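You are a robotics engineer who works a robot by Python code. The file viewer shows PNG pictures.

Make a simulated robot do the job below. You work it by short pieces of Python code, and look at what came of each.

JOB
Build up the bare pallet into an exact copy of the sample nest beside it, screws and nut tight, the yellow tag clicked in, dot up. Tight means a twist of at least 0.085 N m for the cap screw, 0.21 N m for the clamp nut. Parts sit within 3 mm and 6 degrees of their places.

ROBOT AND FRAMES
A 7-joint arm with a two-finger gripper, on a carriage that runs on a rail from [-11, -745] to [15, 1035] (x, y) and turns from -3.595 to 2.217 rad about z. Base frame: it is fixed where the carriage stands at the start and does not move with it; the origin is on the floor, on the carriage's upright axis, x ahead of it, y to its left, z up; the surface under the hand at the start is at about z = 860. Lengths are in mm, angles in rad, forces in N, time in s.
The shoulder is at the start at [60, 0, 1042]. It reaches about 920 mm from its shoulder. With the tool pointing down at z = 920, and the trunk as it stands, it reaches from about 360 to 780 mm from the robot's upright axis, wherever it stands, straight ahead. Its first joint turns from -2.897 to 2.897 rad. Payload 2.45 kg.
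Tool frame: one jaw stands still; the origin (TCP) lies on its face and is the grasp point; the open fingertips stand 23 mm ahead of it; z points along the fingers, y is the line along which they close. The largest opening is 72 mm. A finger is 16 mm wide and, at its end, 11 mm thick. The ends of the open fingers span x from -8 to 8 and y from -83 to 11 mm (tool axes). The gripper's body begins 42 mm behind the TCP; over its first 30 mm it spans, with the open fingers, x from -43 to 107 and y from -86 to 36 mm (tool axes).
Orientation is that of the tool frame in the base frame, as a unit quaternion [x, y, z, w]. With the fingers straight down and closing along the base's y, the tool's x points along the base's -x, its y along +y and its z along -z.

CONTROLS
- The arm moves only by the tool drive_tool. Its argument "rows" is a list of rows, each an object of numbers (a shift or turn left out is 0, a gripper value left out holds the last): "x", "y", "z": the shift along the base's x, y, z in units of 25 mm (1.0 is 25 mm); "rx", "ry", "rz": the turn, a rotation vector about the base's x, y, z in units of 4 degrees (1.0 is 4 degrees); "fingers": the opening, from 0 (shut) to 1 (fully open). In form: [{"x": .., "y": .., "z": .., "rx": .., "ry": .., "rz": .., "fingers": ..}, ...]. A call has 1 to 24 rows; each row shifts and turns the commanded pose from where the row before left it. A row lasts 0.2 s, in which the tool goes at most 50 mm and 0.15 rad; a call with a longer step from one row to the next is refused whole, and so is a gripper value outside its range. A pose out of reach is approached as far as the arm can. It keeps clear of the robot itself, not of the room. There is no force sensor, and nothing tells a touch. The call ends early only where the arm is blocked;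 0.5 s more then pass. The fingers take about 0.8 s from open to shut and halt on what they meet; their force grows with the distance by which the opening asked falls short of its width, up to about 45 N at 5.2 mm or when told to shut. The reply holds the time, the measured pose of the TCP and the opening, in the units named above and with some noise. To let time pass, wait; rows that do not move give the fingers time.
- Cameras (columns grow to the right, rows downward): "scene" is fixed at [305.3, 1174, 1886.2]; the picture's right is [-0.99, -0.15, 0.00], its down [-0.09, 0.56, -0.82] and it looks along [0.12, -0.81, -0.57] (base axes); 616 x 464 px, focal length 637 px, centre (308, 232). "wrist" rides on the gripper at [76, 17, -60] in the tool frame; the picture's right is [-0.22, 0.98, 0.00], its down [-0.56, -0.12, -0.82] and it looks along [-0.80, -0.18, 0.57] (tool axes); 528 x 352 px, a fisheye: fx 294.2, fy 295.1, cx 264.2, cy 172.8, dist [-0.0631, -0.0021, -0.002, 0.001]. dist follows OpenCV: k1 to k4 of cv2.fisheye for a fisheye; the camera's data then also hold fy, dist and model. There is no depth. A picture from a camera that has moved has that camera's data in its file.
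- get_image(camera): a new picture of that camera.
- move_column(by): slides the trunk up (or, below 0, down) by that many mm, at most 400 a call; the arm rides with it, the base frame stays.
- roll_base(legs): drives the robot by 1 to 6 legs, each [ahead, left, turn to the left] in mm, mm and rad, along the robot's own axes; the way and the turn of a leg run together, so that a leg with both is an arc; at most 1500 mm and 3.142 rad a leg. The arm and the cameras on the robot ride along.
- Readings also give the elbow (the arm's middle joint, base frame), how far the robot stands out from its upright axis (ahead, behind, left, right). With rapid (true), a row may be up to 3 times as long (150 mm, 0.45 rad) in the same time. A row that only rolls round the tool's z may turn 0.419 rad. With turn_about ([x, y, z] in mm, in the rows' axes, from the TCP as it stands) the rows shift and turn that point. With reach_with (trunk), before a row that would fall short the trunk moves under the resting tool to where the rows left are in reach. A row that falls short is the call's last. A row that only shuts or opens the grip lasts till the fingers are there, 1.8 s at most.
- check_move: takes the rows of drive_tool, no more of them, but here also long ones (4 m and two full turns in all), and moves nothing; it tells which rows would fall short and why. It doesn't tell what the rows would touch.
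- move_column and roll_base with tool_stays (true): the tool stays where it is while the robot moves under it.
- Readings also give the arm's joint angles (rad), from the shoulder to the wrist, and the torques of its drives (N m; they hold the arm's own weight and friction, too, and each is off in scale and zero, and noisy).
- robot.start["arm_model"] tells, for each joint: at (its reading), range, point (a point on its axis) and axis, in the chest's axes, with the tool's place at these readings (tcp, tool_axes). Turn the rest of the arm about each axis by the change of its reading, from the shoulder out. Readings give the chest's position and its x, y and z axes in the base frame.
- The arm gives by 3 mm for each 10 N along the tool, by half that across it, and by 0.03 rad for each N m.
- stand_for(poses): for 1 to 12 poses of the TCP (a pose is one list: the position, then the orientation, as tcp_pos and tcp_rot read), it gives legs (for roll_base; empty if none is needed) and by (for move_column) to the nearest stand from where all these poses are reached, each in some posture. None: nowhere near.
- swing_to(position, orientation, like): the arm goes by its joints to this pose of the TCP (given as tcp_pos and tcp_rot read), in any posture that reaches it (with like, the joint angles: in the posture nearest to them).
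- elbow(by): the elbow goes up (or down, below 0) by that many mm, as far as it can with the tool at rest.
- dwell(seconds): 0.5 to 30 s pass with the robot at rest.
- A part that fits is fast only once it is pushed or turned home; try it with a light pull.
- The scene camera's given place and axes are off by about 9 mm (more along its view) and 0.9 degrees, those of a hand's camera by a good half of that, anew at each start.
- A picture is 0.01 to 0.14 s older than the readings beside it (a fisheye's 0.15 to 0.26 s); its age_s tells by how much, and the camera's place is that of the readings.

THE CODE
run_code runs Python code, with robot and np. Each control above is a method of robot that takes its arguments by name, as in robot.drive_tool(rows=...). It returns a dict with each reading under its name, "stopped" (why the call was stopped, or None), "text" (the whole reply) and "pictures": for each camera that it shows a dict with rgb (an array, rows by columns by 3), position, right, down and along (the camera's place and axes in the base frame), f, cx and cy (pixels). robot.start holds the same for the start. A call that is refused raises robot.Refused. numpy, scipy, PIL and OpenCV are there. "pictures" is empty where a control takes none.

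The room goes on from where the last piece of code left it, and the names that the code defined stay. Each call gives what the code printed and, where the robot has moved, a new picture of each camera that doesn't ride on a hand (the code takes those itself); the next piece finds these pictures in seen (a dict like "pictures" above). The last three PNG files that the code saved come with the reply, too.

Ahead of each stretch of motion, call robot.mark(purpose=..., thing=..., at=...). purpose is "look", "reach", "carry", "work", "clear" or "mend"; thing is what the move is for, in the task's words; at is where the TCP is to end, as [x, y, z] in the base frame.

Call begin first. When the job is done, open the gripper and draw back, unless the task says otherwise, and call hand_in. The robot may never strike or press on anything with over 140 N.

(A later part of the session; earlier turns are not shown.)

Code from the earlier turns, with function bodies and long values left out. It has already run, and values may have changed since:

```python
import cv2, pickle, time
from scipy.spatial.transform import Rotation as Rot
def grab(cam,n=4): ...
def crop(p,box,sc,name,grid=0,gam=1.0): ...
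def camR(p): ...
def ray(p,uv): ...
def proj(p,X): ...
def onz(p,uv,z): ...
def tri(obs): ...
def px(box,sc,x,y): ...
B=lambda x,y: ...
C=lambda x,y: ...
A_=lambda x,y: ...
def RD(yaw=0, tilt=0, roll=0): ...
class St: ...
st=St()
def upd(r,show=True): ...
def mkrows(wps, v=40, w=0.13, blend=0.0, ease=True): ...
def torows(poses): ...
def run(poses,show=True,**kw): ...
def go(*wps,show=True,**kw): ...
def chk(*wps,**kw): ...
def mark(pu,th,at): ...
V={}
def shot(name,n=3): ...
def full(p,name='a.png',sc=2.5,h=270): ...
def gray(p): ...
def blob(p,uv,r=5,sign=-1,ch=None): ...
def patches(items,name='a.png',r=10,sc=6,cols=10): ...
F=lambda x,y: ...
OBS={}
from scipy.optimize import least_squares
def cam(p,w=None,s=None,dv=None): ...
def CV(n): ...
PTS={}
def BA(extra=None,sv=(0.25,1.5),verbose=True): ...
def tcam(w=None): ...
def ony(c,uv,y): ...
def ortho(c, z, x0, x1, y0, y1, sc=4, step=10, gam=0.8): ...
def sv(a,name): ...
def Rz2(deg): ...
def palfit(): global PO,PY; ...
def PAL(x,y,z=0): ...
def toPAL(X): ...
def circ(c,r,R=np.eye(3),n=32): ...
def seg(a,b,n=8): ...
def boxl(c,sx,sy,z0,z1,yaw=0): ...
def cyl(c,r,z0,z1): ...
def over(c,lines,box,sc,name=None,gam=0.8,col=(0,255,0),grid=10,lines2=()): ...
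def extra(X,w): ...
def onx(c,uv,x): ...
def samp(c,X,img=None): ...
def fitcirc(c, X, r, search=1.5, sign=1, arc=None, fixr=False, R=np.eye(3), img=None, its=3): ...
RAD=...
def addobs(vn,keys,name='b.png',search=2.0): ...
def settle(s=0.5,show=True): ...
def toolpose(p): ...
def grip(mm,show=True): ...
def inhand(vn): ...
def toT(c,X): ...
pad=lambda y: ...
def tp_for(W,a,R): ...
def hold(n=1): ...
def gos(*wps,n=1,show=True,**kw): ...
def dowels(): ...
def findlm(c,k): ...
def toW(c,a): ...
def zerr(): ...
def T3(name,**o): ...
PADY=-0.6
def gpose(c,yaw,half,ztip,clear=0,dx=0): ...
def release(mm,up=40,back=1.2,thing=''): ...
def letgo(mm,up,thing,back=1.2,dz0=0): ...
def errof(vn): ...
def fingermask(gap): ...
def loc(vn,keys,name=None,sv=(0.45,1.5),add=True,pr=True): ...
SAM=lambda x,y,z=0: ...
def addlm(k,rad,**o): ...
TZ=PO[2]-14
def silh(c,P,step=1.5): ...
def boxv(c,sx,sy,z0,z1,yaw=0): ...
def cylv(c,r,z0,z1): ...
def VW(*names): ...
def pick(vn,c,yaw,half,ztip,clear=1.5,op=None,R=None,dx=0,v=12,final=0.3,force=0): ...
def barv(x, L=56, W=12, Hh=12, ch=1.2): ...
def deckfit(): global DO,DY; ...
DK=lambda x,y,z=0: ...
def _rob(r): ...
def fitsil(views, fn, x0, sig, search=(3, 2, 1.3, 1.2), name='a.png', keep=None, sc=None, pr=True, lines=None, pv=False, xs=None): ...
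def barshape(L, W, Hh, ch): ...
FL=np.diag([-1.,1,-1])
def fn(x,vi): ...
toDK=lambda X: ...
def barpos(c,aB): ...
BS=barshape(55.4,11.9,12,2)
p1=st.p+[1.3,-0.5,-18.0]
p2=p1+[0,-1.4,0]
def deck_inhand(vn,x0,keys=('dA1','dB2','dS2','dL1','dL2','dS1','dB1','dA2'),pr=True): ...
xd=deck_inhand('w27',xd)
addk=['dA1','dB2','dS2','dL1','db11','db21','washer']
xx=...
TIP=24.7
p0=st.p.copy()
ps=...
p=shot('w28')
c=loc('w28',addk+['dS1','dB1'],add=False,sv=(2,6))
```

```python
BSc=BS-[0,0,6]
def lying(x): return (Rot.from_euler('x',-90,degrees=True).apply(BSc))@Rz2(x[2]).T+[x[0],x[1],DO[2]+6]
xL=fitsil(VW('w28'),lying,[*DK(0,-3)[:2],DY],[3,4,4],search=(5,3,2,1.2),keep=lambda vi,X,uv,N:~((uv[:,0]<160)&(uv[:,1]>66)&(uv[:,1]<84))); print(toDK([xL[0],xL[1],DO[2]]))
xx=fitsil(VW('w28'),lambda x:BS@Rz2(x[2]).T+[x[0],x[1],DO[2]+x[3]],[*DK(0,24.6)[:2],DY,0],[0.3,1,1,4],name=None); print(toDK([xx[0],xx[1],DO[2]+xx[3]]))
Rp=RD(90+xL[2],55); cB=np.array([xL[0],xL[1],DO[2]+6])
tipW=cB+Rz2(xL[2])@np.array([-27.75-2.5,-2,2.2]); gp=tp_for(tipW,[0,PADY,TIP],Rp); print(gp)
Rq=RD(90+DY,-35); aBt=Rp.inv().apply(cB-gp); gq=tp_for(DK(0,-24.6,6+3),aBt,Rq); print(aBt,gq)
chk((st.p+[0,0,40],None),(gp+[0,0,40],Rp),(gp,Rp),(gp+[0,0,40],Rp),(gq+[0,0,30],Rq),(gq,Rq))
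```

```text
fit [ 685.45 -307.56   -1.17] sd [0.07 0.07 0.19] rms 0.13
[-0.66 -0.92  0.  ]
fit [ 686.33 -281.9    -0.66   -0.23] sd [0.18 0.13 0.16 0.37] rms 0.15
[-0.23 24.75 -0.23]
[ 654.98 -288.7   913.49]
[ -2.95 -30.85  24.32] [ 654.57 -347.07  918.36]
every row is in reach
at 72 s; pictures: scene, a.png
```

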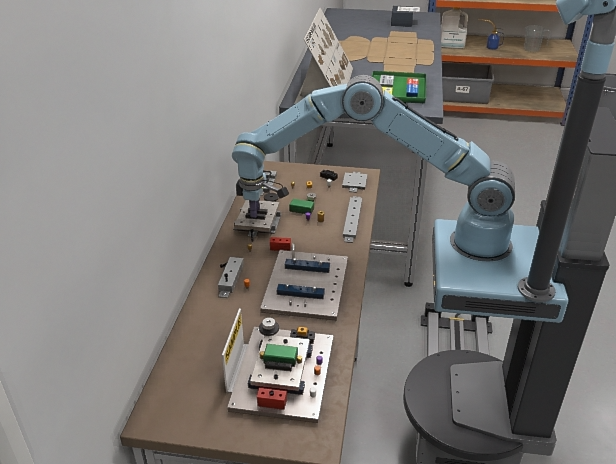

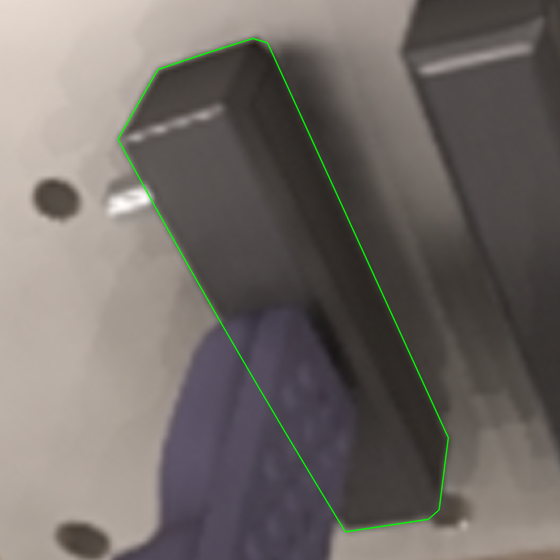

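```python
p0=st.p.copy()
ps=[(p0,st.R,33/72),(p0,st.R,36.5/72),(p0,st.R,36.5/72),(p0+[0,0,4],st.R,36.5/72),(p0+[0,0,15],st.R,36.5/72)]
run(ps,False)
gp=gp+[0,-6,0]; mark('mend','second dark bar, lying on its side',gp)
r=gos((p0+[0,0,45],RD(10),45/72),(gp+[0,15,50],RD(85,35),66/72),(gp+[0,8,22],Rp,None,20),blend=0.8,n=3)
p=shot('w29'); full(p); print(st.q)
```

```text
t77.2 tcp [ 654.  -286.2  935.7] err [-0.98  0.5   0.21] roterr(deg) [-0.19  0.17  0.27] gap 65.9 
[-0.24  0.98 -0.02  1.36 -1.41  1.56 -1.27]
at 77 s; pictures: scene, a.png
```

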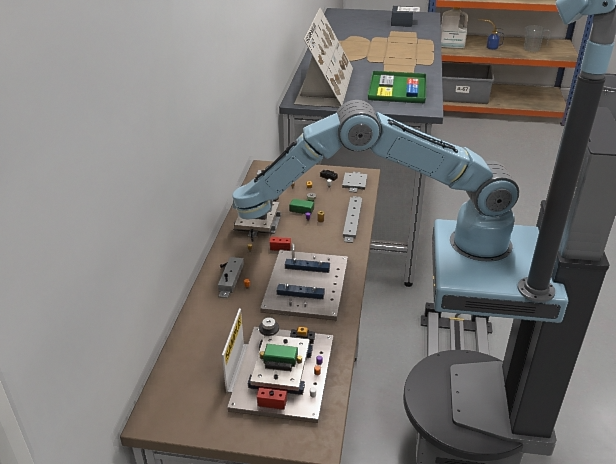

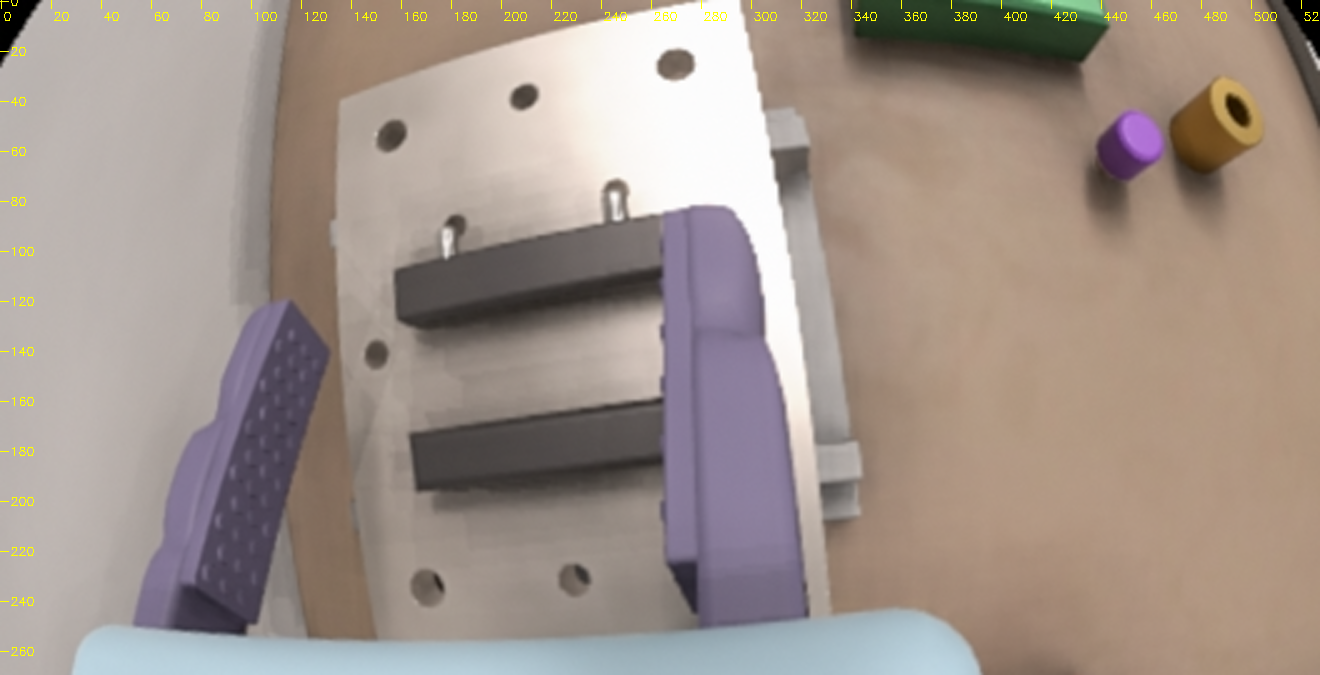

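```python
for k in [k for k in OBS if k[0] in('w23','w24','w25')]: OBS.pop(k)
KD=['dA1','dS1','dB1','dB2','dS2','dA2','dL1','dL2']
c=loc('w29',KD,add=False,sv=(2,6))
xL=fitsil(VW('w29'),lying,[*DK(0,-7)[:2],DY],[3,4,4],search=(5,3,2,1.2),name='b.png'); print(toDK([xL[0],xL[1],DO[2]]))
Rp=RD(90+xL[2],55); cB=np.array([xL[0],xL[1],DO[2]+6])
tipW=cB+Rz2(xL[2])@np.array([-27.75-2.0,-2,2.2]); gp=tp_for(tipW,[0,PADY,TIP],Rp); e=errof('w29')
dR=c['TR']*V['w29']['cR'].inv(); Rc=dR.inv()*Rp
g1=gp-e; g2=g1+[1.6,0,0]
ps=mkrows([(g1+[0,2,10],Rc),(g1,Rc)],v=7)+[(g1,Rc,st.f)]*2
run(ps); p=shot('w30'); c=loc('w30',KD,add=False,sv=(2,6)); print(toT(c,cB),toDK(toW(c,[-8,0,TIP])),toDK(toW(c,[-8,-66,TIP]))); full(p)
```

```text
w29 dv [-0.03 -1.88  1.16  0.37 -4.33  1.94] sd [0.23 0.33 0.27] dA1:0.0 dS1:0.0 dB1:0.1 dS2:0.1 dL2:0.2 | true-cmd [-0.82 -2.17  1.25] [-0.25 -0.12  0.36]
fit [ 685.56 -315.2    -1.01] sd [0.13 0.05 0.19] rms 0.13
[-0.42 -8.56  0.  ]
t78.7 tcp [ 655.4 -292.9  912.6] err [-0.96  1.37  0.36] roterr(deg) [-0.15  0.26  0.34] gap 65.9 
w30 dv [ 0.37 -0.57  0.34 -0.29  0.44  0.57] sd [0.28 0.29 0.55] dA1:0.0 dS1:0.0 dB1:0.0 | true-cmd [-0.63 -0.24  0.95] [-0.15  0.15  0.39]
[ -1.43 -30.26  25.67] [-30.7   -4.     1.32] [35.3  -3.96  1.01]
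at 79 s; pictures: scene, b.png, a.png
```

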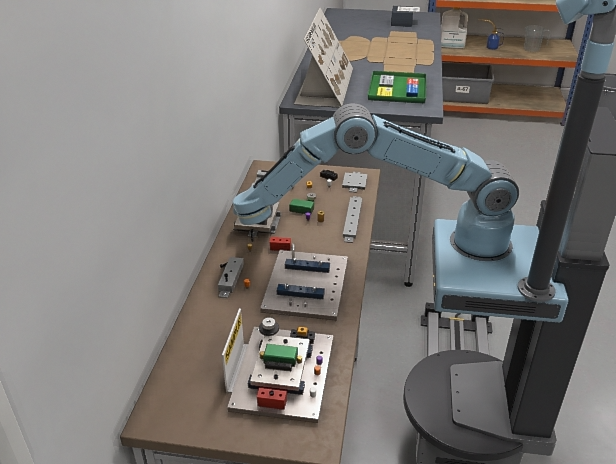

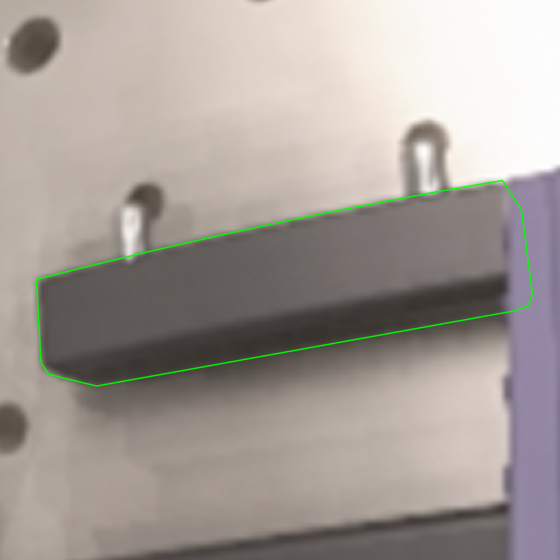

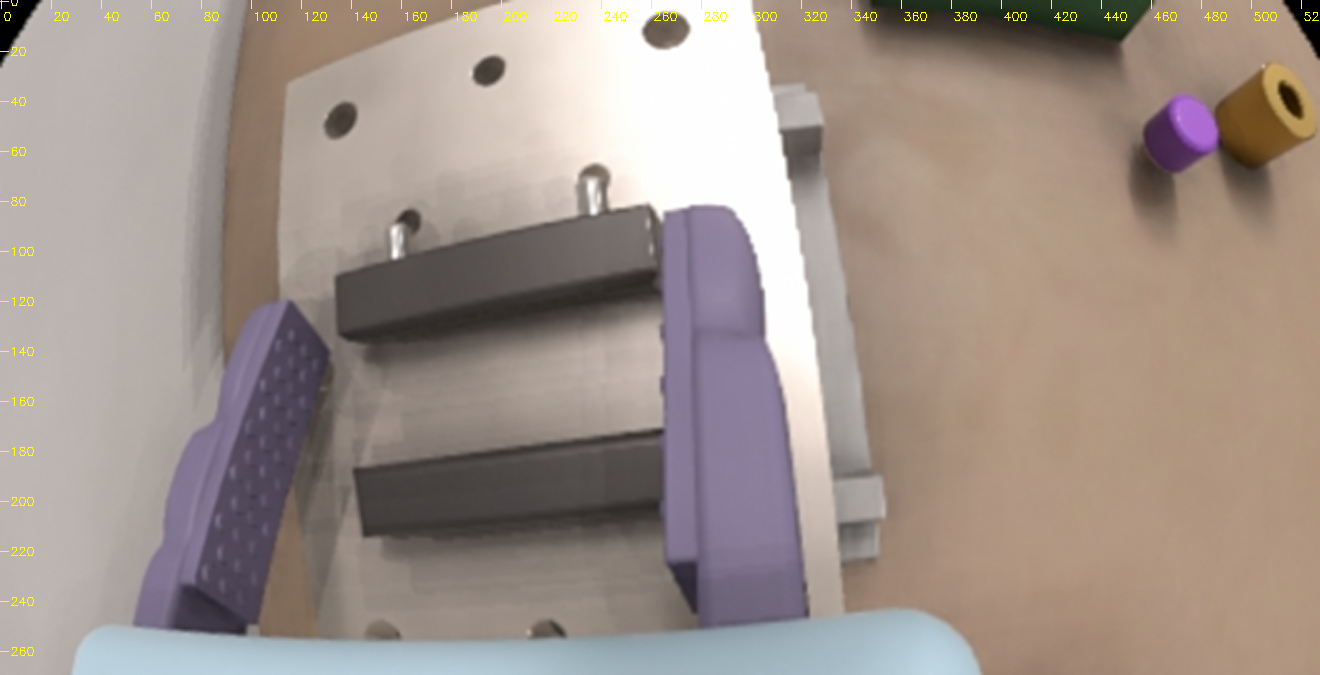

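```python
p1=st.p+[1.5,-1.8,0.2]
run([(p1,st.R,st.f),(p1,st.R,60/72),(p1,st.R,51.5/72)]+[(p1,st.R,51.5/72)]*3)
p=shot('w31'); c=loc('w31',KD,add=False,sv=(1,3))
xL2=fitsil(VW('w31'),lying,xL,[2,0.3,1],search=(3,2,1.2),name='b.png'); cB=np.array([xL2[0],xL2[1],DO[2]+6])
aBc=toT(c,cB); RB=c['TR'].inv()*Rot.from_euler('z',xL2[2],degrees=True)*Rot.from_euler('x',-90,degrees=True); print(aBc)
Rq=Rot.from_euler('z',DY,degrees=True)*RB.inv(); print(np.degrees((Rq*RD(90+DY,-35).inv()).as_rotvec()))
gq=tp_for(DK(0,-24.6,6+8+5),aBc,Rq)-[-1,0,0.5]
if 53<st.gap<57:
    mark('mend','second dark bar, back into its holes',gq-[0,0,10])
    p0=st.p.copy(); Rs=st.R
    wps=[(p0+[0,0,20],None,None,12)]
    for u in(0.25,0.5,0.75,1.0):
        Ru=Rot.from_rotvec(u*(Rq*Rs.inv()).as_rotvec())*Rs
        wps.append((tp_for((1-u)*cB+u*DK(0,-24.6,6)+[0,0,28],aBc,Ru),Ru))
    wps.append((gq,Rq,None,8))
    r=gos(*wps,n=3)
    p=shot('w32'); full(p); print(st.q)
```

```text
t80.6 tcp [ 657.8 -294.3  911.6] err [-0.06  1.77 -0.84] roterr(deg) [-0.08  0.19  0.38] gap 55.1 
w31 dv [ 0.02 -0.61  0.83 -0.52 -0.15 -0.05] sd [0.18 0.2  0.34] dA1:0.0 dS1:0.1 dB1:0.0 | true-cmd [-0.68 -0.21  0.89] [-0.09  0.12  0.36]
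fit [ 685.61 -315.12   -1.01] sd [1.93 0.05 0.16] rms 0.12
[ -2.58 -28.83  24.26]
[ 0.16 -0.    0.24]
t84.7 tcp [ 655.9 -344.8  927.7] err [-1.76  2.14 -0.27] roterr(deg) [-0.03 -0.06  0.15] gap 55.1 
[ 0.71  1.1   0.86  1.33 -0.5   1.21 -1.98]
at 85 s; pictures: scene, b.png, a.png
```

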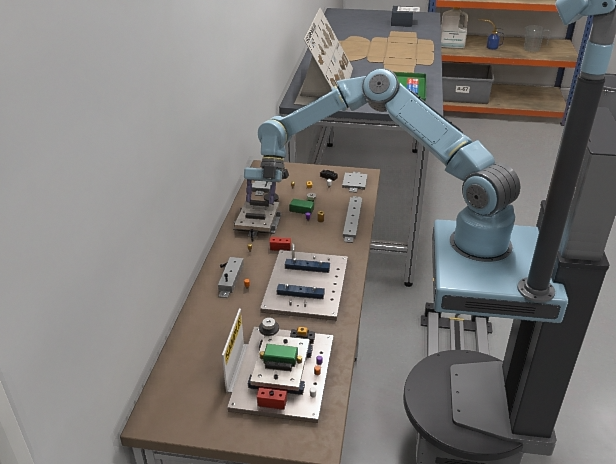

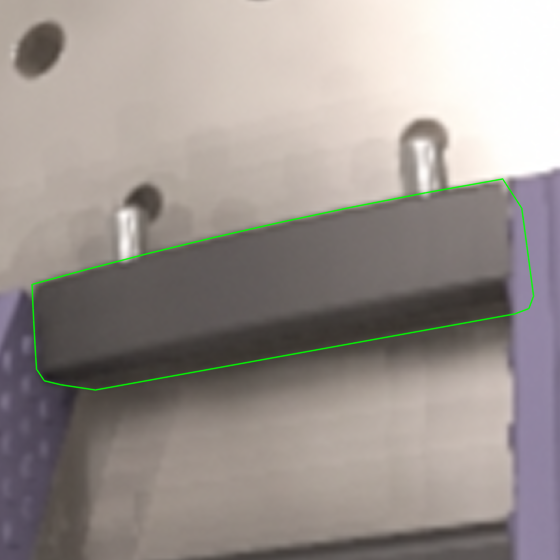

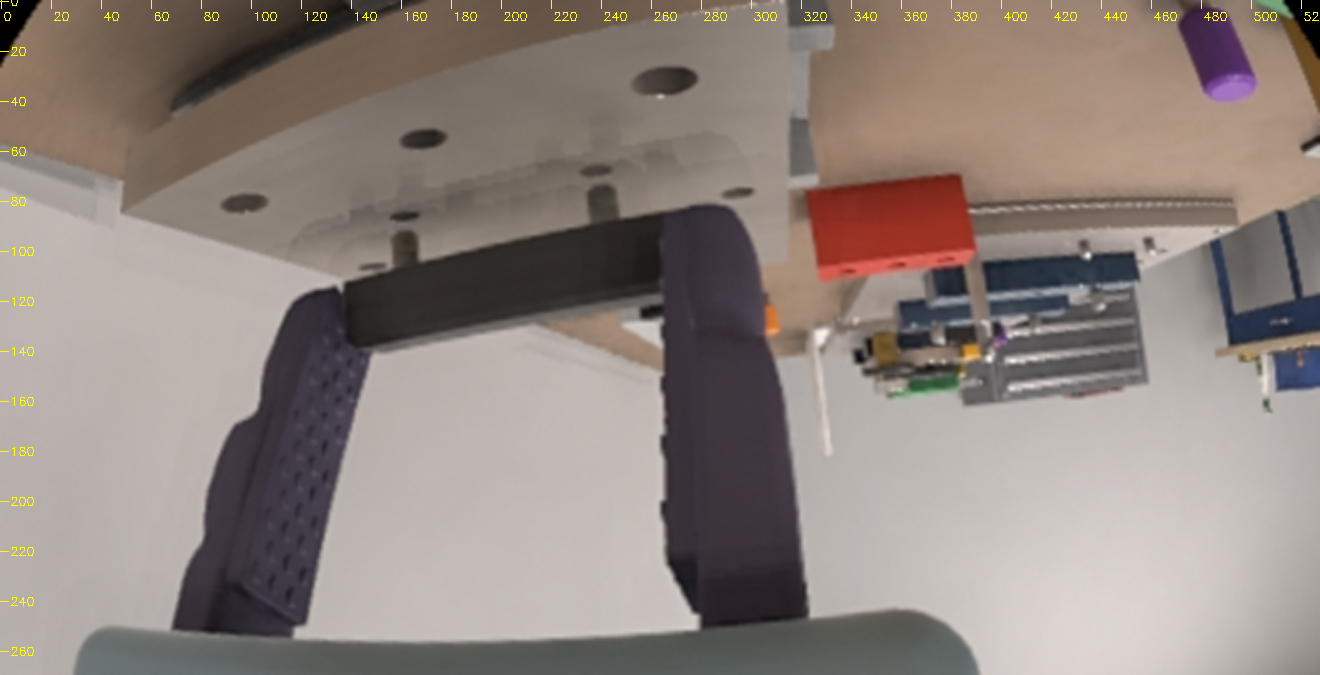

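```python
c=loc('w32',['dA1','dS1','dB1','dL1','dL2','db11','db21'],'b.png',add=False,sv=(2,6))
def pegs(a,Rb,L=8): return [np.array([a+Rb.apply(q) for q in cylv([s,0],2.5,-6-L,-6)]) for s in(-18,18)]
h=inhand('w32')
print(toDK(toW(c,aBc)),[toDK(toW(c,aBc+RB.apply([s,0,-14]))) for s in(-18,18)])
xs=fitsil([(h,st.gap)],lambda x:pegs(aBc+[0,x[0],0],RB,x[1]),[0,8],[1,1],keep=lambda vi,X,uv,N:(RB.inv().apply(X-aBc)[:,2]<-8),name=None)
over(h,[P for P in pegs(aBc+[0,xs[0],0],RB,xs[1])]+[aBc+RB.apply(l) for l in boxl([0,0],56,12,-6,6)],(120,50,290,150),7,'a.png')
print([toDK(toW(c,aBc+[0,xs[0],0]+RB.apply([s,0,-14]))) for s in(-18,18)])
```

```text
w32 dv [ 0.31 -3.62 -0.55  1.44 -3.51 -0.98] sd [0.09 0.3  0.15] dA1:0.1 dS1:0.1 dB1:0.1 db11:0.5 db21:0.5 | true-cmd [-1.49 -2.   -0.84] [ 0.03 -0.2   0.12]
[ -0.42 -26.53  17.77] [array([-18.37, -26.56,   3.7 ]), array([ 17.63, -26.49,   3.83])]
fit [0.47 7.35] sd [0.09 0.15] rms 0.26
[array([-18.84, -26.57,   3.7 ]), array([ 17.16, -26.49,   3.83])]
at 85 s; pictures: b.png, a.png
```

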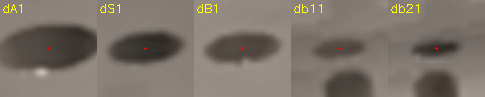

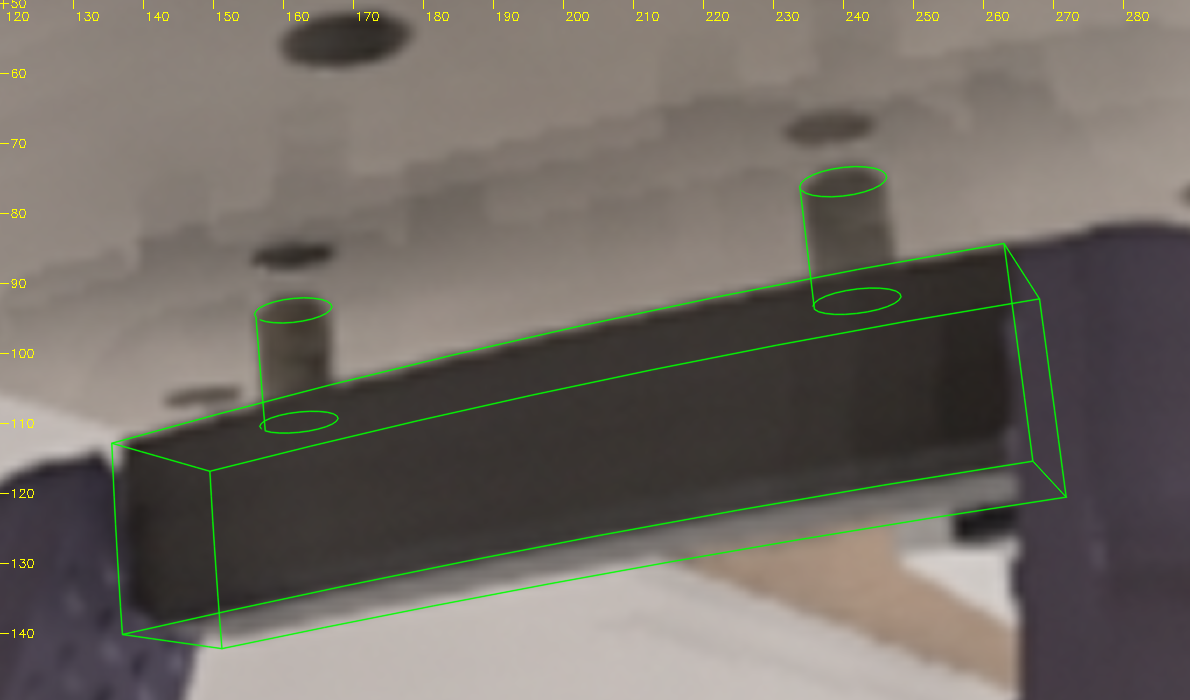

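```python
aB2=aBc+[0,xs[0],0]; d=np.array([0.84,1.9,0])
r=gos((st.p+d+[0,0,-1.5],None,None,3),(st.p+d+[0,0,-8.5],None),v=3,n=3)
p=shot('w33'); c=loc('w33',['dA1','dS1','dB1'],add=False,sv=(2,6)); print(toDK(toW(c,aB2)),toDK(toW(c,[8,0,TIP])))
crop(p,(100,10,320,160),5,'a.png')
```

```text
t86.4 tcp [ 656.8 -343.3  918.4] err [-1.7   1.74 -1.07] roterr(deg) [-0.   -0.19  0.02] gap 55.1 
w33 dv [ 0.8  -3.16 -0.31 -0.51 -0.66  1.94] sd [0.09 0.35 0.15] dA1:0.0 dS1:0.1 dB1:0.1 | true-cmd [-0.89 -2.18 -0.91] [-0.06 -0.18  0.2 ]
[  0.48 -24.79   9.16] [-27.79 -33.41   2.62]
at 86 s; pictures: scene, a.png
```

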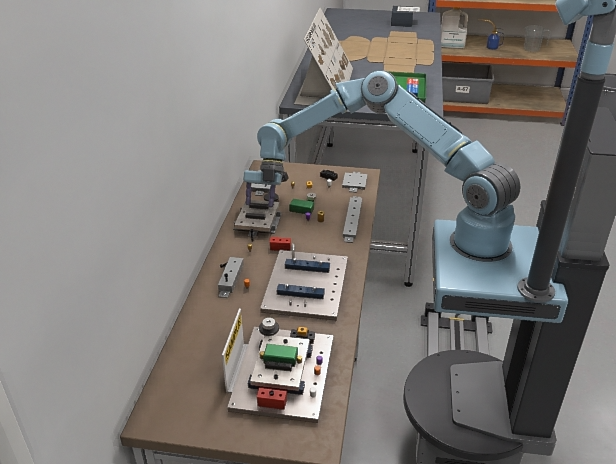

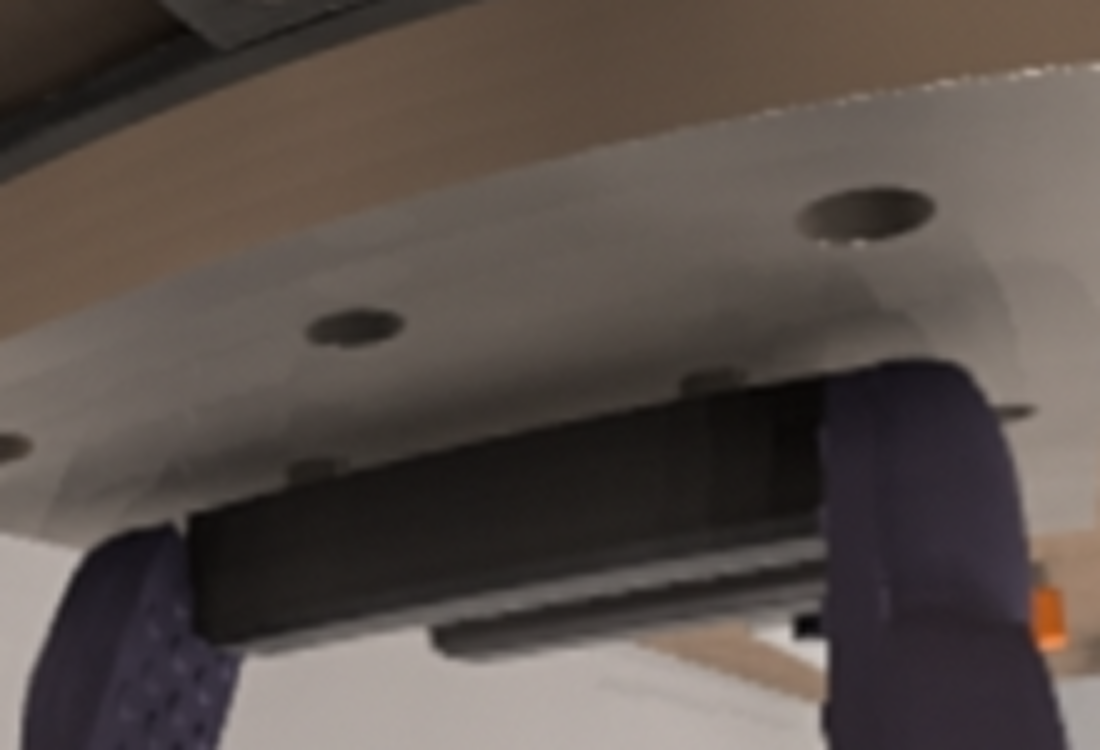

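```python
go((st.p+[0,0,-1.8],None),v=3,show=False)
letgo(63,35,'second dark bar')
def pinv(c,rb,rs,z0,zb,z1,ch=0.8):
    body=np.vstack([cylv(c,rb,z0+zb,z0+z1-ch),circ([c[0],c[1],z0+z1],rb-ch,n=24)[:-1]])
    return [body,cylv(c,rs,z0,z0+zb)]
xl=fitsil(VW('w15','w10','w4'),lambda x:pinv(x,x[2],x[3],TZ+1.3*0,x[4],x[5]),[617.2,-508.3,5.5,3,6.5,20.5],[2,2,.5,.3,1.5,1.5],name='b.png',search=(2,1.5,1.2))
g=gpose(xl,0,5.5,TZ+10,3)
mark('reach','first brass pin',g)
r=gos((st.p+[-5,-25,15],RD(80,-25),45/72),(g+[0,10,50],RD(5,0),24/72),(g+[0,0,24],RD(0),21/72,15),blend=0.8,n=3)
p=shot('w34'); full(p)
```

```text
t88.9 tcp [ 655.4 -345.2  954.1] err [-1.9  -0.18  1.43] roterr(deg) [-0.   -0.19  0.02] gap 63.1 
fit [ 617.45 -508.48    5.8     2.8     6.3    19.42] sd [0.38 0.4  0.13 0.22 1.35 0.39] rms 0.19
t92.7 tcp [ 615.7 -500.3  917.7] err [-1.75 -0.92  1.94] roterr(deg) [-0.11  0.23  0.69] gap 20.9
at 93 s; pictures: scene, b.png, a.png
```

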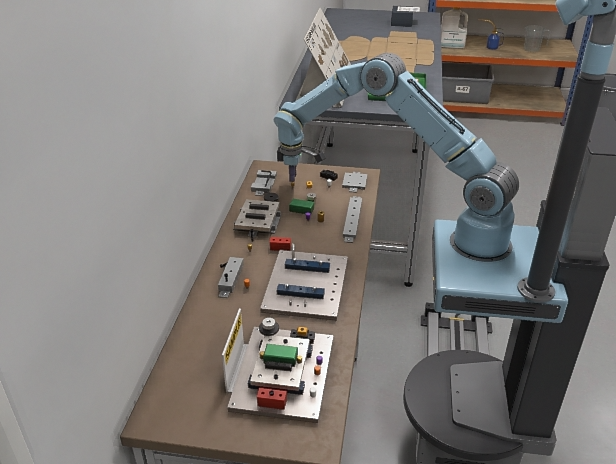

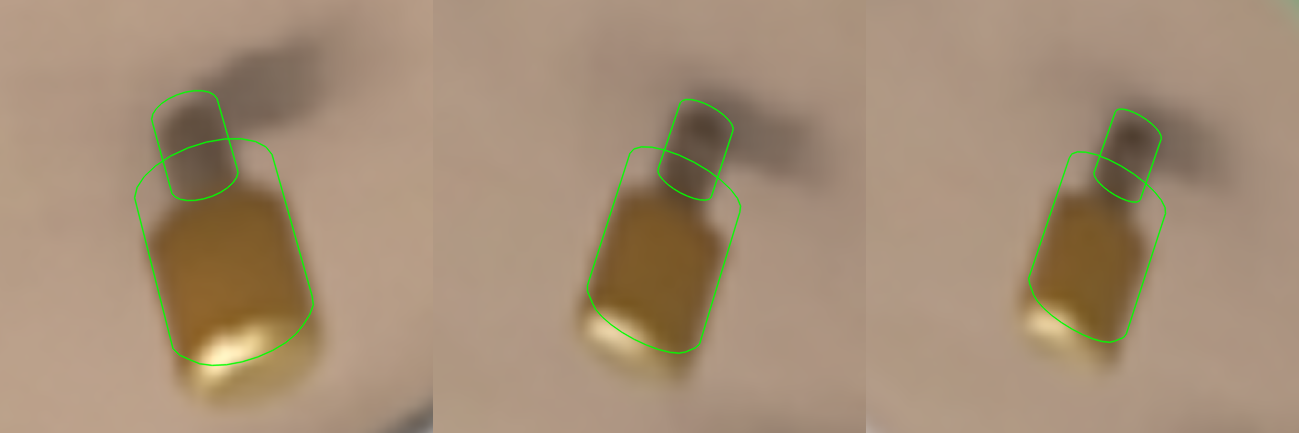

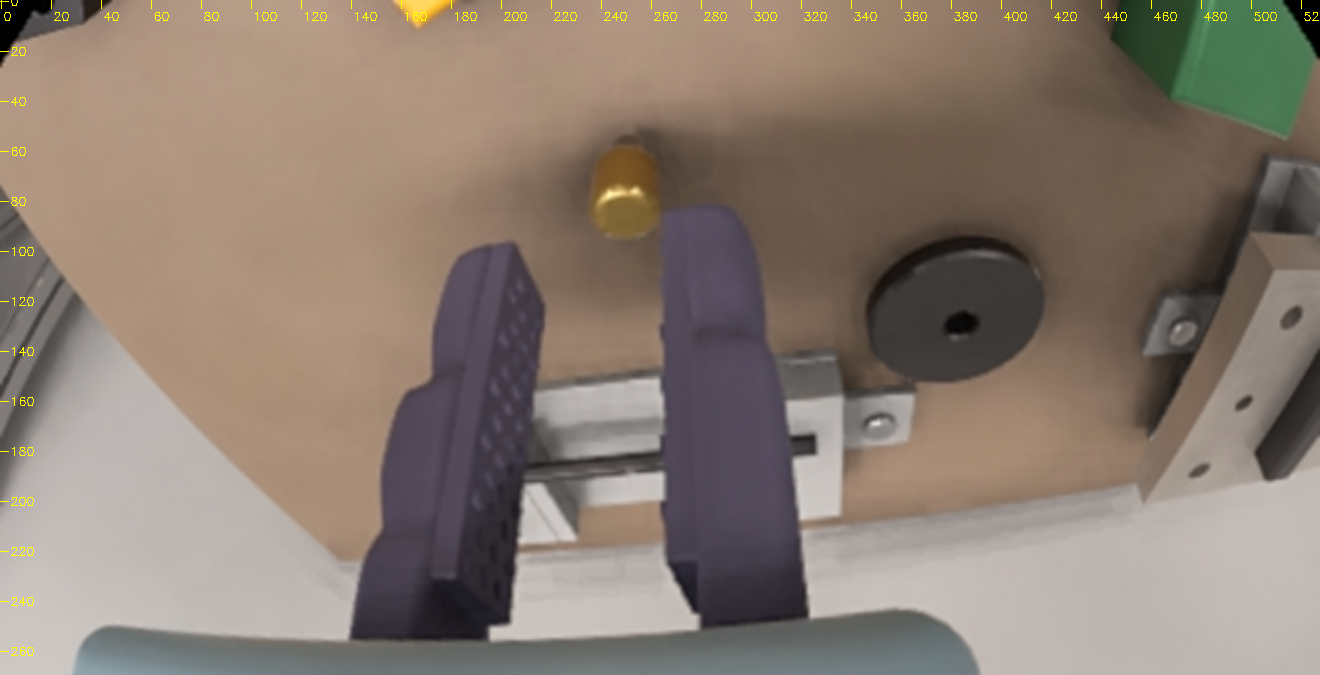

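```python
c=loc('w34',['washer'])
xl=fitsil(VW('w34','w15','w10','w4'),lambda x:pinv(x,x[2],x[3],TZ,x[4],x[5],1.2),[617.2,-508.3,5.7,3,9.5,23],[2,2,.5,.3,1.5,1.5],name='b.png',search=(2,1.5,1.2))
print(toT(c,[xl[0],xl[1],TZ]))
```

```text
w34 dv [-0.25  0.28 -0.17  0.04  0.24  0.32] sd [0.37 0.21 0.34] washer:0.0 | true-cmd [-1.11 -0.34  1.54] [-0.14  0.31  0.66]
fit [ 617.27 -508.1     5.72    2.75   10.63   22.93] sd [0.19 0.13 0.09 0.16 0.4  0.38] rms 0.23
[-1.15 -8.26 58.56]
at 93 s; pictures: b.png
```

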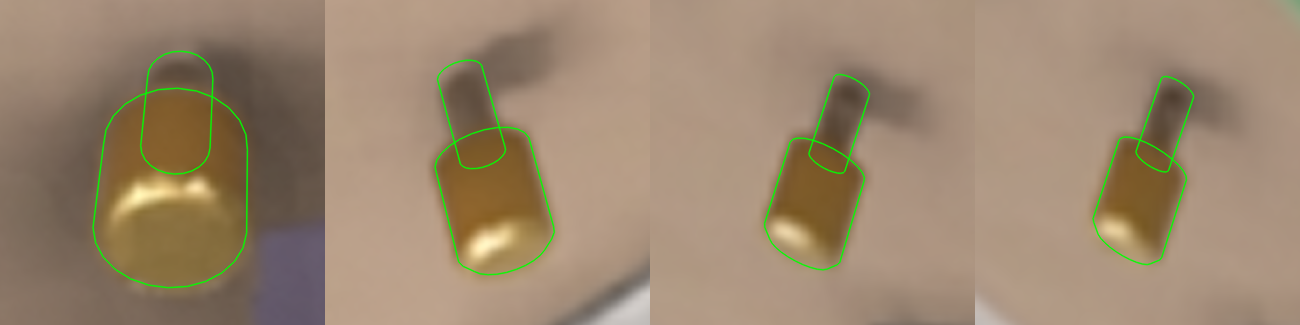

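```python
pick('w34',xl[:2],0,5.8,TZ+13.7,clear=1.6,final=0.2)
p=shot('w35'); c=loc('w35',['washer']); a=toT(c,[xl[0],xl[1],TZ]); print(a)
def pin_inhand(vn,a,rb,rs,zb,z1,ch=1.2,name='a.png',sig=(1,0.6,0.25,1.5),keep=None,search=(3,2,1.2)):
    # a: stem tip in tool frame; x: tip xyz, lean about y (deg) around the head
    def fn(x):
        Rr=Rot.from_euler('y',x[3],degrees=True); piv=np.array([0,0,-(zb+z1)/2])
        return [Rr.apply(P@FL-piv)+piv+x[:3] for P in pinv([0,0],rb,rs,0,zb,z1,ch)]
    x=fitsil([(inhand(vn),V[vn]['gap'])],fn,[a[0],a[1],a[2],0],sig,name=name,keep=keep,search=search)
    Rr=Rot.from_euler('y',x[3],degrees=True); piv=np.array([0,0,-(zb+z1)/2])
    return Rr.apply(-piv)+piv+x[:3],x[3]
if 9<st.gap<12.5:
    a[1]=-6.2; R=RD(DY-0.3); T=tp_for(DK(40,0,3.5)+[0.5,1,0],a,R)-[-1.4,1,0.5]
    mark('carry','first brass pin',T-[0,0,13.5]); chk((T,R))
    p0=st.p.copy()
    r=gos((p0+[0,0,30],None,None,25),(p0+[25,35,58],None),(T+[-15,-30,20],R),(T+[0,0,12],R,None,25),(T,R,None,10),blend=0.7,n=3)
    p=shot('w36'); c=loc('w36',KD,'b.png',add=False,sv=(1.5,4)); full(p,'c.png')
    tip,lean=pin_inhand('w36',a,5.85,2.9,10.3,23.6); print(tip,lean,toDK(toW(c,tip)))
```

```text
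t95.1 tcp [ 617.9 -501.1  895.6] err [-0.48  0.06  1.68] roterr(deg) [-0.23  0.34  0.23] gap 10.3 
w35 dv [-0.12 -0.4  -0.39 -0.34  0.24 -0.13] sd [0.39 0.21 0.31] washer:0.1 | true-cmd [-0.23 -0.52  1.58] [-0.17  0.25  0.18]
[ 0.68 -6.31 36.76]
every row is in reach
t97.8 tcp [ 726.2 -297.9  931.7] err [-2.65  3.27  0.82] roterr(deg) [-0.11  0.35  0.62] gap 10.3 
w36 dv [-0.14 -1.27 -0.36 -0.53 -0.52  0.18] sd [0.18 0.15 0.15] dS1:0.2 dB1:0.2 dB2:0.2 dL2:1.2 | true-cmd [-2.    0.71  0.73] [-0.2   0.33  0.59]
fit [-0.01 -6.16 36.75 -1.16] sd [0.42 0.18 0.25 1.33] rms 0.29
[-0.35 -6.16 36.75] -1.1640901637580825 [40.79  0.62  3.76]
at 98 s; pictures: scene, b.png, c.png, a.png
```

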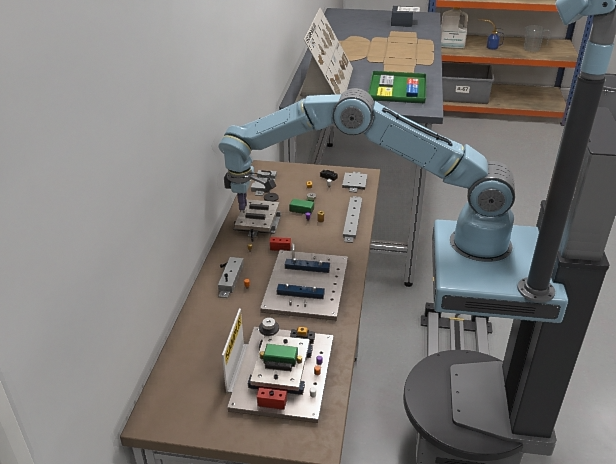

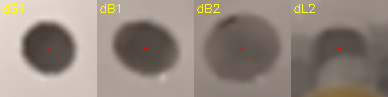

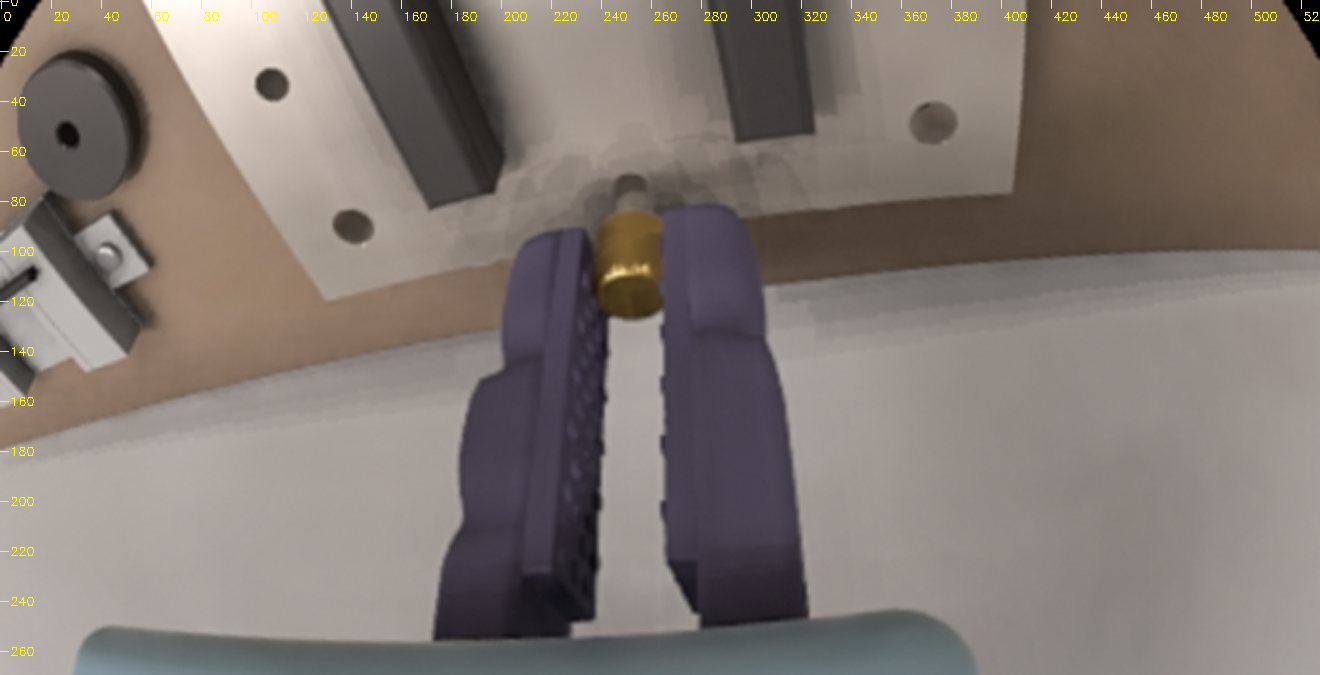

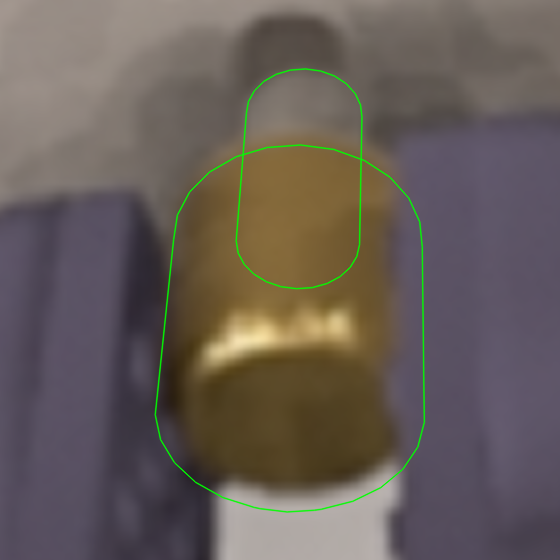

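```python
_fm=fingermask
def fingermask(gap):
    if gap>=0: return _fm(gap)
    m=np.zeros((352,528),np.uint8); cv2.fillConvexPoly(m,np.array([[263,82],[298,78],[324,250],[263,250]],np.int32),1); m[243:]=1; return m
def pin_inhand(vn,a,rb,rs,zb,z1,ch=1.2,name='a.png',sig=(1,0.6,0.25,1.5),keep=None,search=(3,2,1.2)):
    def fn(x):
        Rr=Rot.from_euler('y',x[3],degrees=True); piv=np.array([0,0,-(zb+z1)/2])
        return [Rr.apply(P@FL-piv)+piv+x[:3] for P in pinv([0,0],rb,rs,0,zb,z1,ch)]
    x=fitsil([(inhand(vn),-1)],fn,[a[0],a[1],a[2],0],sig,name=name,keep=keep,search=search,sc=400)
    Rr=Rot.from_euler('y',x[3],degrees=True); piv=np.array([0,0,-(zb+z1)/2])
    return Rr.apply(-piv)+piv+x[:3],x[3]
tip,lean=pin_inhand('w36',a,5.8,2.9,10.3,23.3); b=toDK(toW(c,tip)); print(tip,lean,b)
def insert(d,depth1,keys,tip,frame,vn,v=3,**kw):
    d=np.array([d[0],d[1],0.])
    gos((st.p+d+[0,0,-1.2],None,None,3),(st.p+d+[0,0,-depth1],None),v=v,n=3)
    shot(vn); c=loc(vn,keys,add=False,**kw); b=frame(toW(c,tip)); print('tip at',b); return c,b
c,b=insert(np.array([40,0,0])-b,b[2]+5,['dS1','dB1','dB2'],tip,toDK,'w37',sv=(1.5,4))
if b[2]<-3:
    gos((st.p+[0,0,-(10.3+b[2])-0.8],None),v=4,n=2)
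    p=shot('w38'); c=loc('w38',['dS1','dB1','dB2'],add=False,sv=(1.5,4)); print(toDK(toW(c,tip))); crop(p,(180,30,330,150),4,'b.png')
```

```text
fit [ 0.59 -5.9  36.78 -1.12] sd [0.26 0.13 0.24 1.15] rms 0.27
[ 0.26 -5.9  36.78] -1.1235941552181927 [40.17  0.87  3.74]
t99.5 tcp [ 727.9 -301.   922.9] err [-0.78  1.04  0.75] roterr(deg) [0.   0.34 0.62] gap 10.0 
w37 dv [-0.54 -0.43  0.14 -1.23  1.88  4.33] sd [0.17 0.18 0.14] dS1:0.1 dB1:0.1 dB2:0.0 | true-cmd [-1.43  0.25  1.08] [-0.26  0.46  0.8 ]
tip at [40.53 -0.5  -4.64]
t100.6 tcp [ 727.1 -301.5  917.8] err [-1.58  0.54  2.11] roterr(deg) [0.   0.34 0.62] gap 10.0 
w38 dv [ 0.15  0.1   0.1  -2.18  1.55  7.55] sd [0.16 0.18 0.13] dS1:0.1 dB1:0.1 dB2:0.0 | true-cmd [-1.46  0.13  2.09] [-0.15  0.42  1.01]
[ 40.55  -0.55 -10.11]
at 101 s; pictures: scene, a.png, b.png
```

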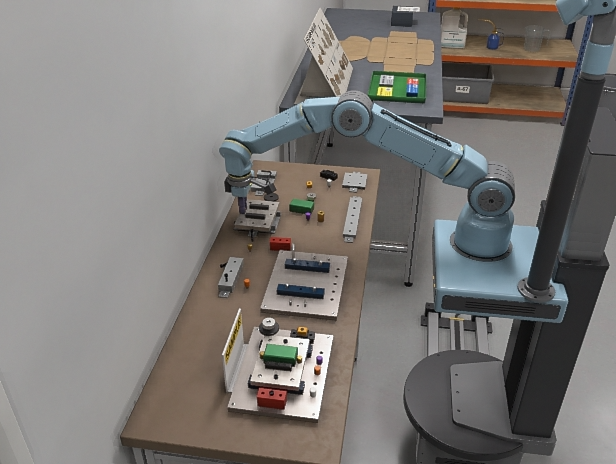

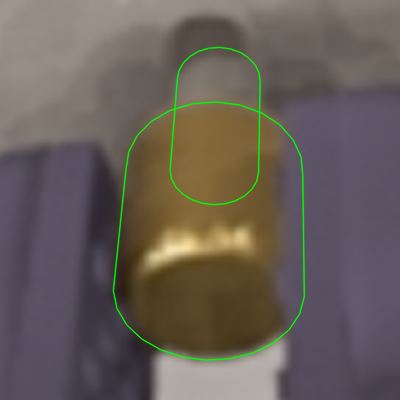

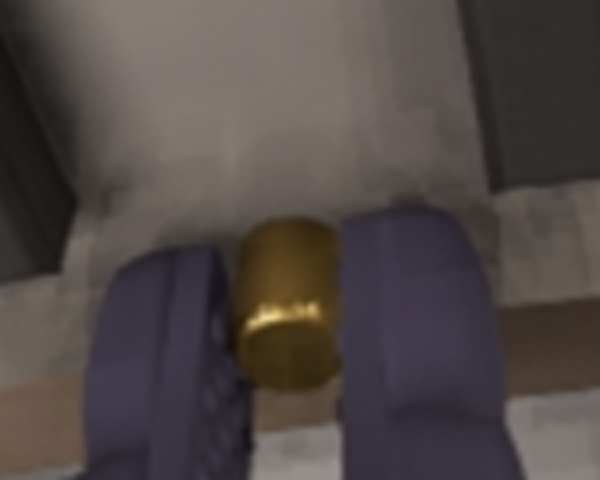

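```python
PINv=lambda x:pinv(x,5.75,2.8,TZ,10.5,23.1,1.2)
xl=fitsil(VW('w25','w12','w10'),PINv,[677,-164.3],[2,2],name=None,search=(2,1.5,1.2))
letgo(19,35,'first brass pin',dz0=1)
g=gpose(xl,0,5.8,TZ+13.7,3)
mark('reach','second brass pin',g)
r=gos((st.p+[-10,40,3],None),(g+[5,-15,55],RD(0),21/72),(g+[1.5,-1,22],RD(-0.4),21/72,15),blend=0.6,n=3)
p=shot('w39'); full(p)
c=loc('w39',['h1','h2'])
xl=fitsil(VW('w39','w25','w12'),PINv,xl,[2,2],name=None,search=(3,1.5,1.2)); print(toT(c,[xl[0],xl[1],TZ]))
```

```text
fit [ 677.99 -164.18] sd [0.15 0.13] rms 0.22
t102.2 tcp [ 728.6 -300.   952.4] err [-0.11  0.84  0.71] roterr(deg) [-0.11  0.12  0.27] gap 19.0 
t104.3 tcp [ 678.2 -155.6  917.4] err [-1.29  0.18 -0.06] roterr(deg) [-0.11  0.    0.29] gap 21.3 
w39 dv [-0.29 -0.36 -0.73 -0.45  0.22 -0.01] sd [0.31 0.23 0.34] h1:0.1 h2:0.0 | true-cmd [-0.92 -0.01 -0.13] [-0.19  0.07  0.23]
fit [ 677.87 -164.37] sd [0.13 0.09] rms 0.28
[ 0.62 -8.39 58.59]
at 104 s; pictures: scene, a.png
```

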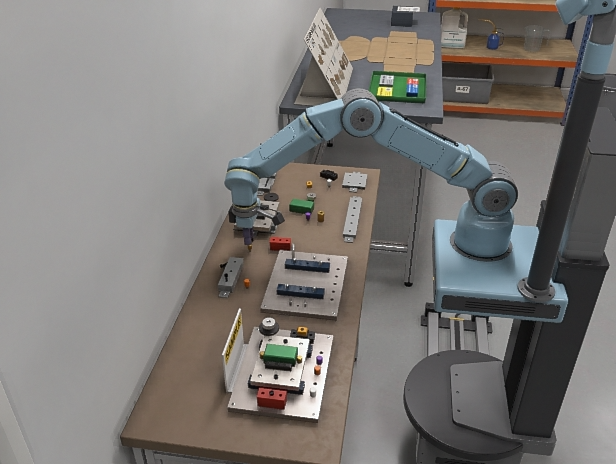

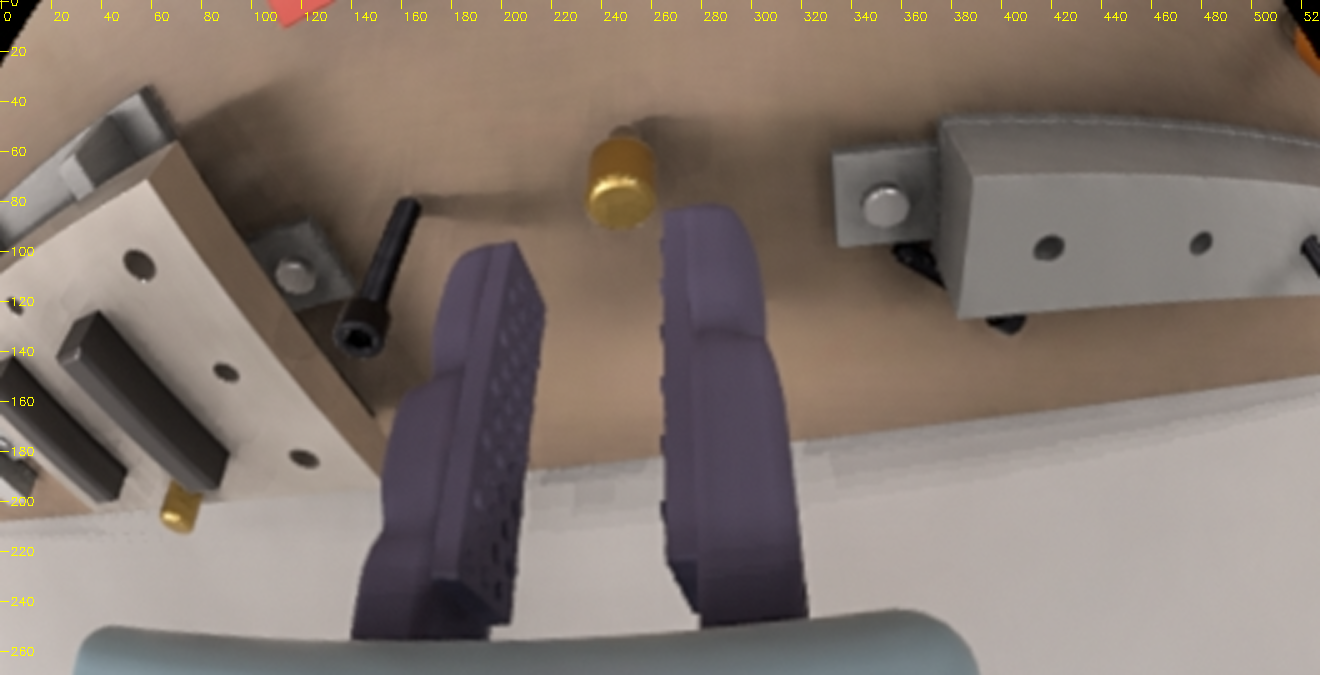

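```python
pick('w39',xl[:2],0,5.8,TZ+13.7,clear=1.6,final=0.2)
p=shot('w40'); c=loc('w40',['h1','h2']); a=toT(c,[xl[0],xl[1],TZ]); print(a)
if 9<st.gap<12.5:
    a[1]=-6.0; R=RD(DY-0.3); T=tp_for(DK(-40,0,3.5)+[0.3,1,0],a,R)-[-1.4,1,0.5]
    mark('carry','second brass pin',T-[0,0,13.5])
    p0=st.p.copy()
    r=gos((p0+[0,0,35],None,None,25),(p0+[-15,-15,62],None),(T+[0,30,25],R),(T+[0,0,14],R,None,25),(T,R,None,10),blend=0.6,n=3)
    K=['dA1','dS1','dB1','dA2','dS2','dB2']
    p=shot('w41'); c=loc('w41',K,'b.png',add=False,sv=(1.5,5)); full(p,'c.png')
    tip,lean=pin_inhand('w41',a,5.8,2.9,10.3,23.3); b=toDK(toW(c,tip)); print(tip,lean,b)
```

```text
t106.4 tcp [ 678.9 -158.3  896.3] err [ 0.11 -0.54  0.71] roterr(deg) [-0.11  0.23  0.5 ] gap 10.4 
w40 dv [-0.63  0.21  0.02  0.09  0.07  0.82] sd [0.33 0.23 0.27] h1:0.1 h2:0.2 | true-cmd [-0.15  0.11  0.63] [-0.13  0.28  0.53]
[ 0.63 -6.63 37.48]
t108.9 tcp [ 647.  -299.2  931.6] err [-1.6   0.76 -0.  ] roterr(deg) [-0.23  0.35  0.5 ] gap 10.4 
w41 dv [ 0.56 -0.45  0.18 -3.13 -3.84  6.18] sd [0.15 0.24 0.15] dA1:0.1 dA2:0.1 dS2:0.0 dB2:0.1 | true-cmd [-1.01 -0.15  0.35] [-0.41  0.14  0.87]
fit [ 0.48 -5.99 37.53 -1.87] sd [0.25 0.11 0.24 0.9 ] rms 0.25
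[-0.07 -5.99 37.52] -1.8651459669709836 [-38.6   -0.4    3.35]
at 109 s; pictures: scene, b.png, c.png, a.png
```

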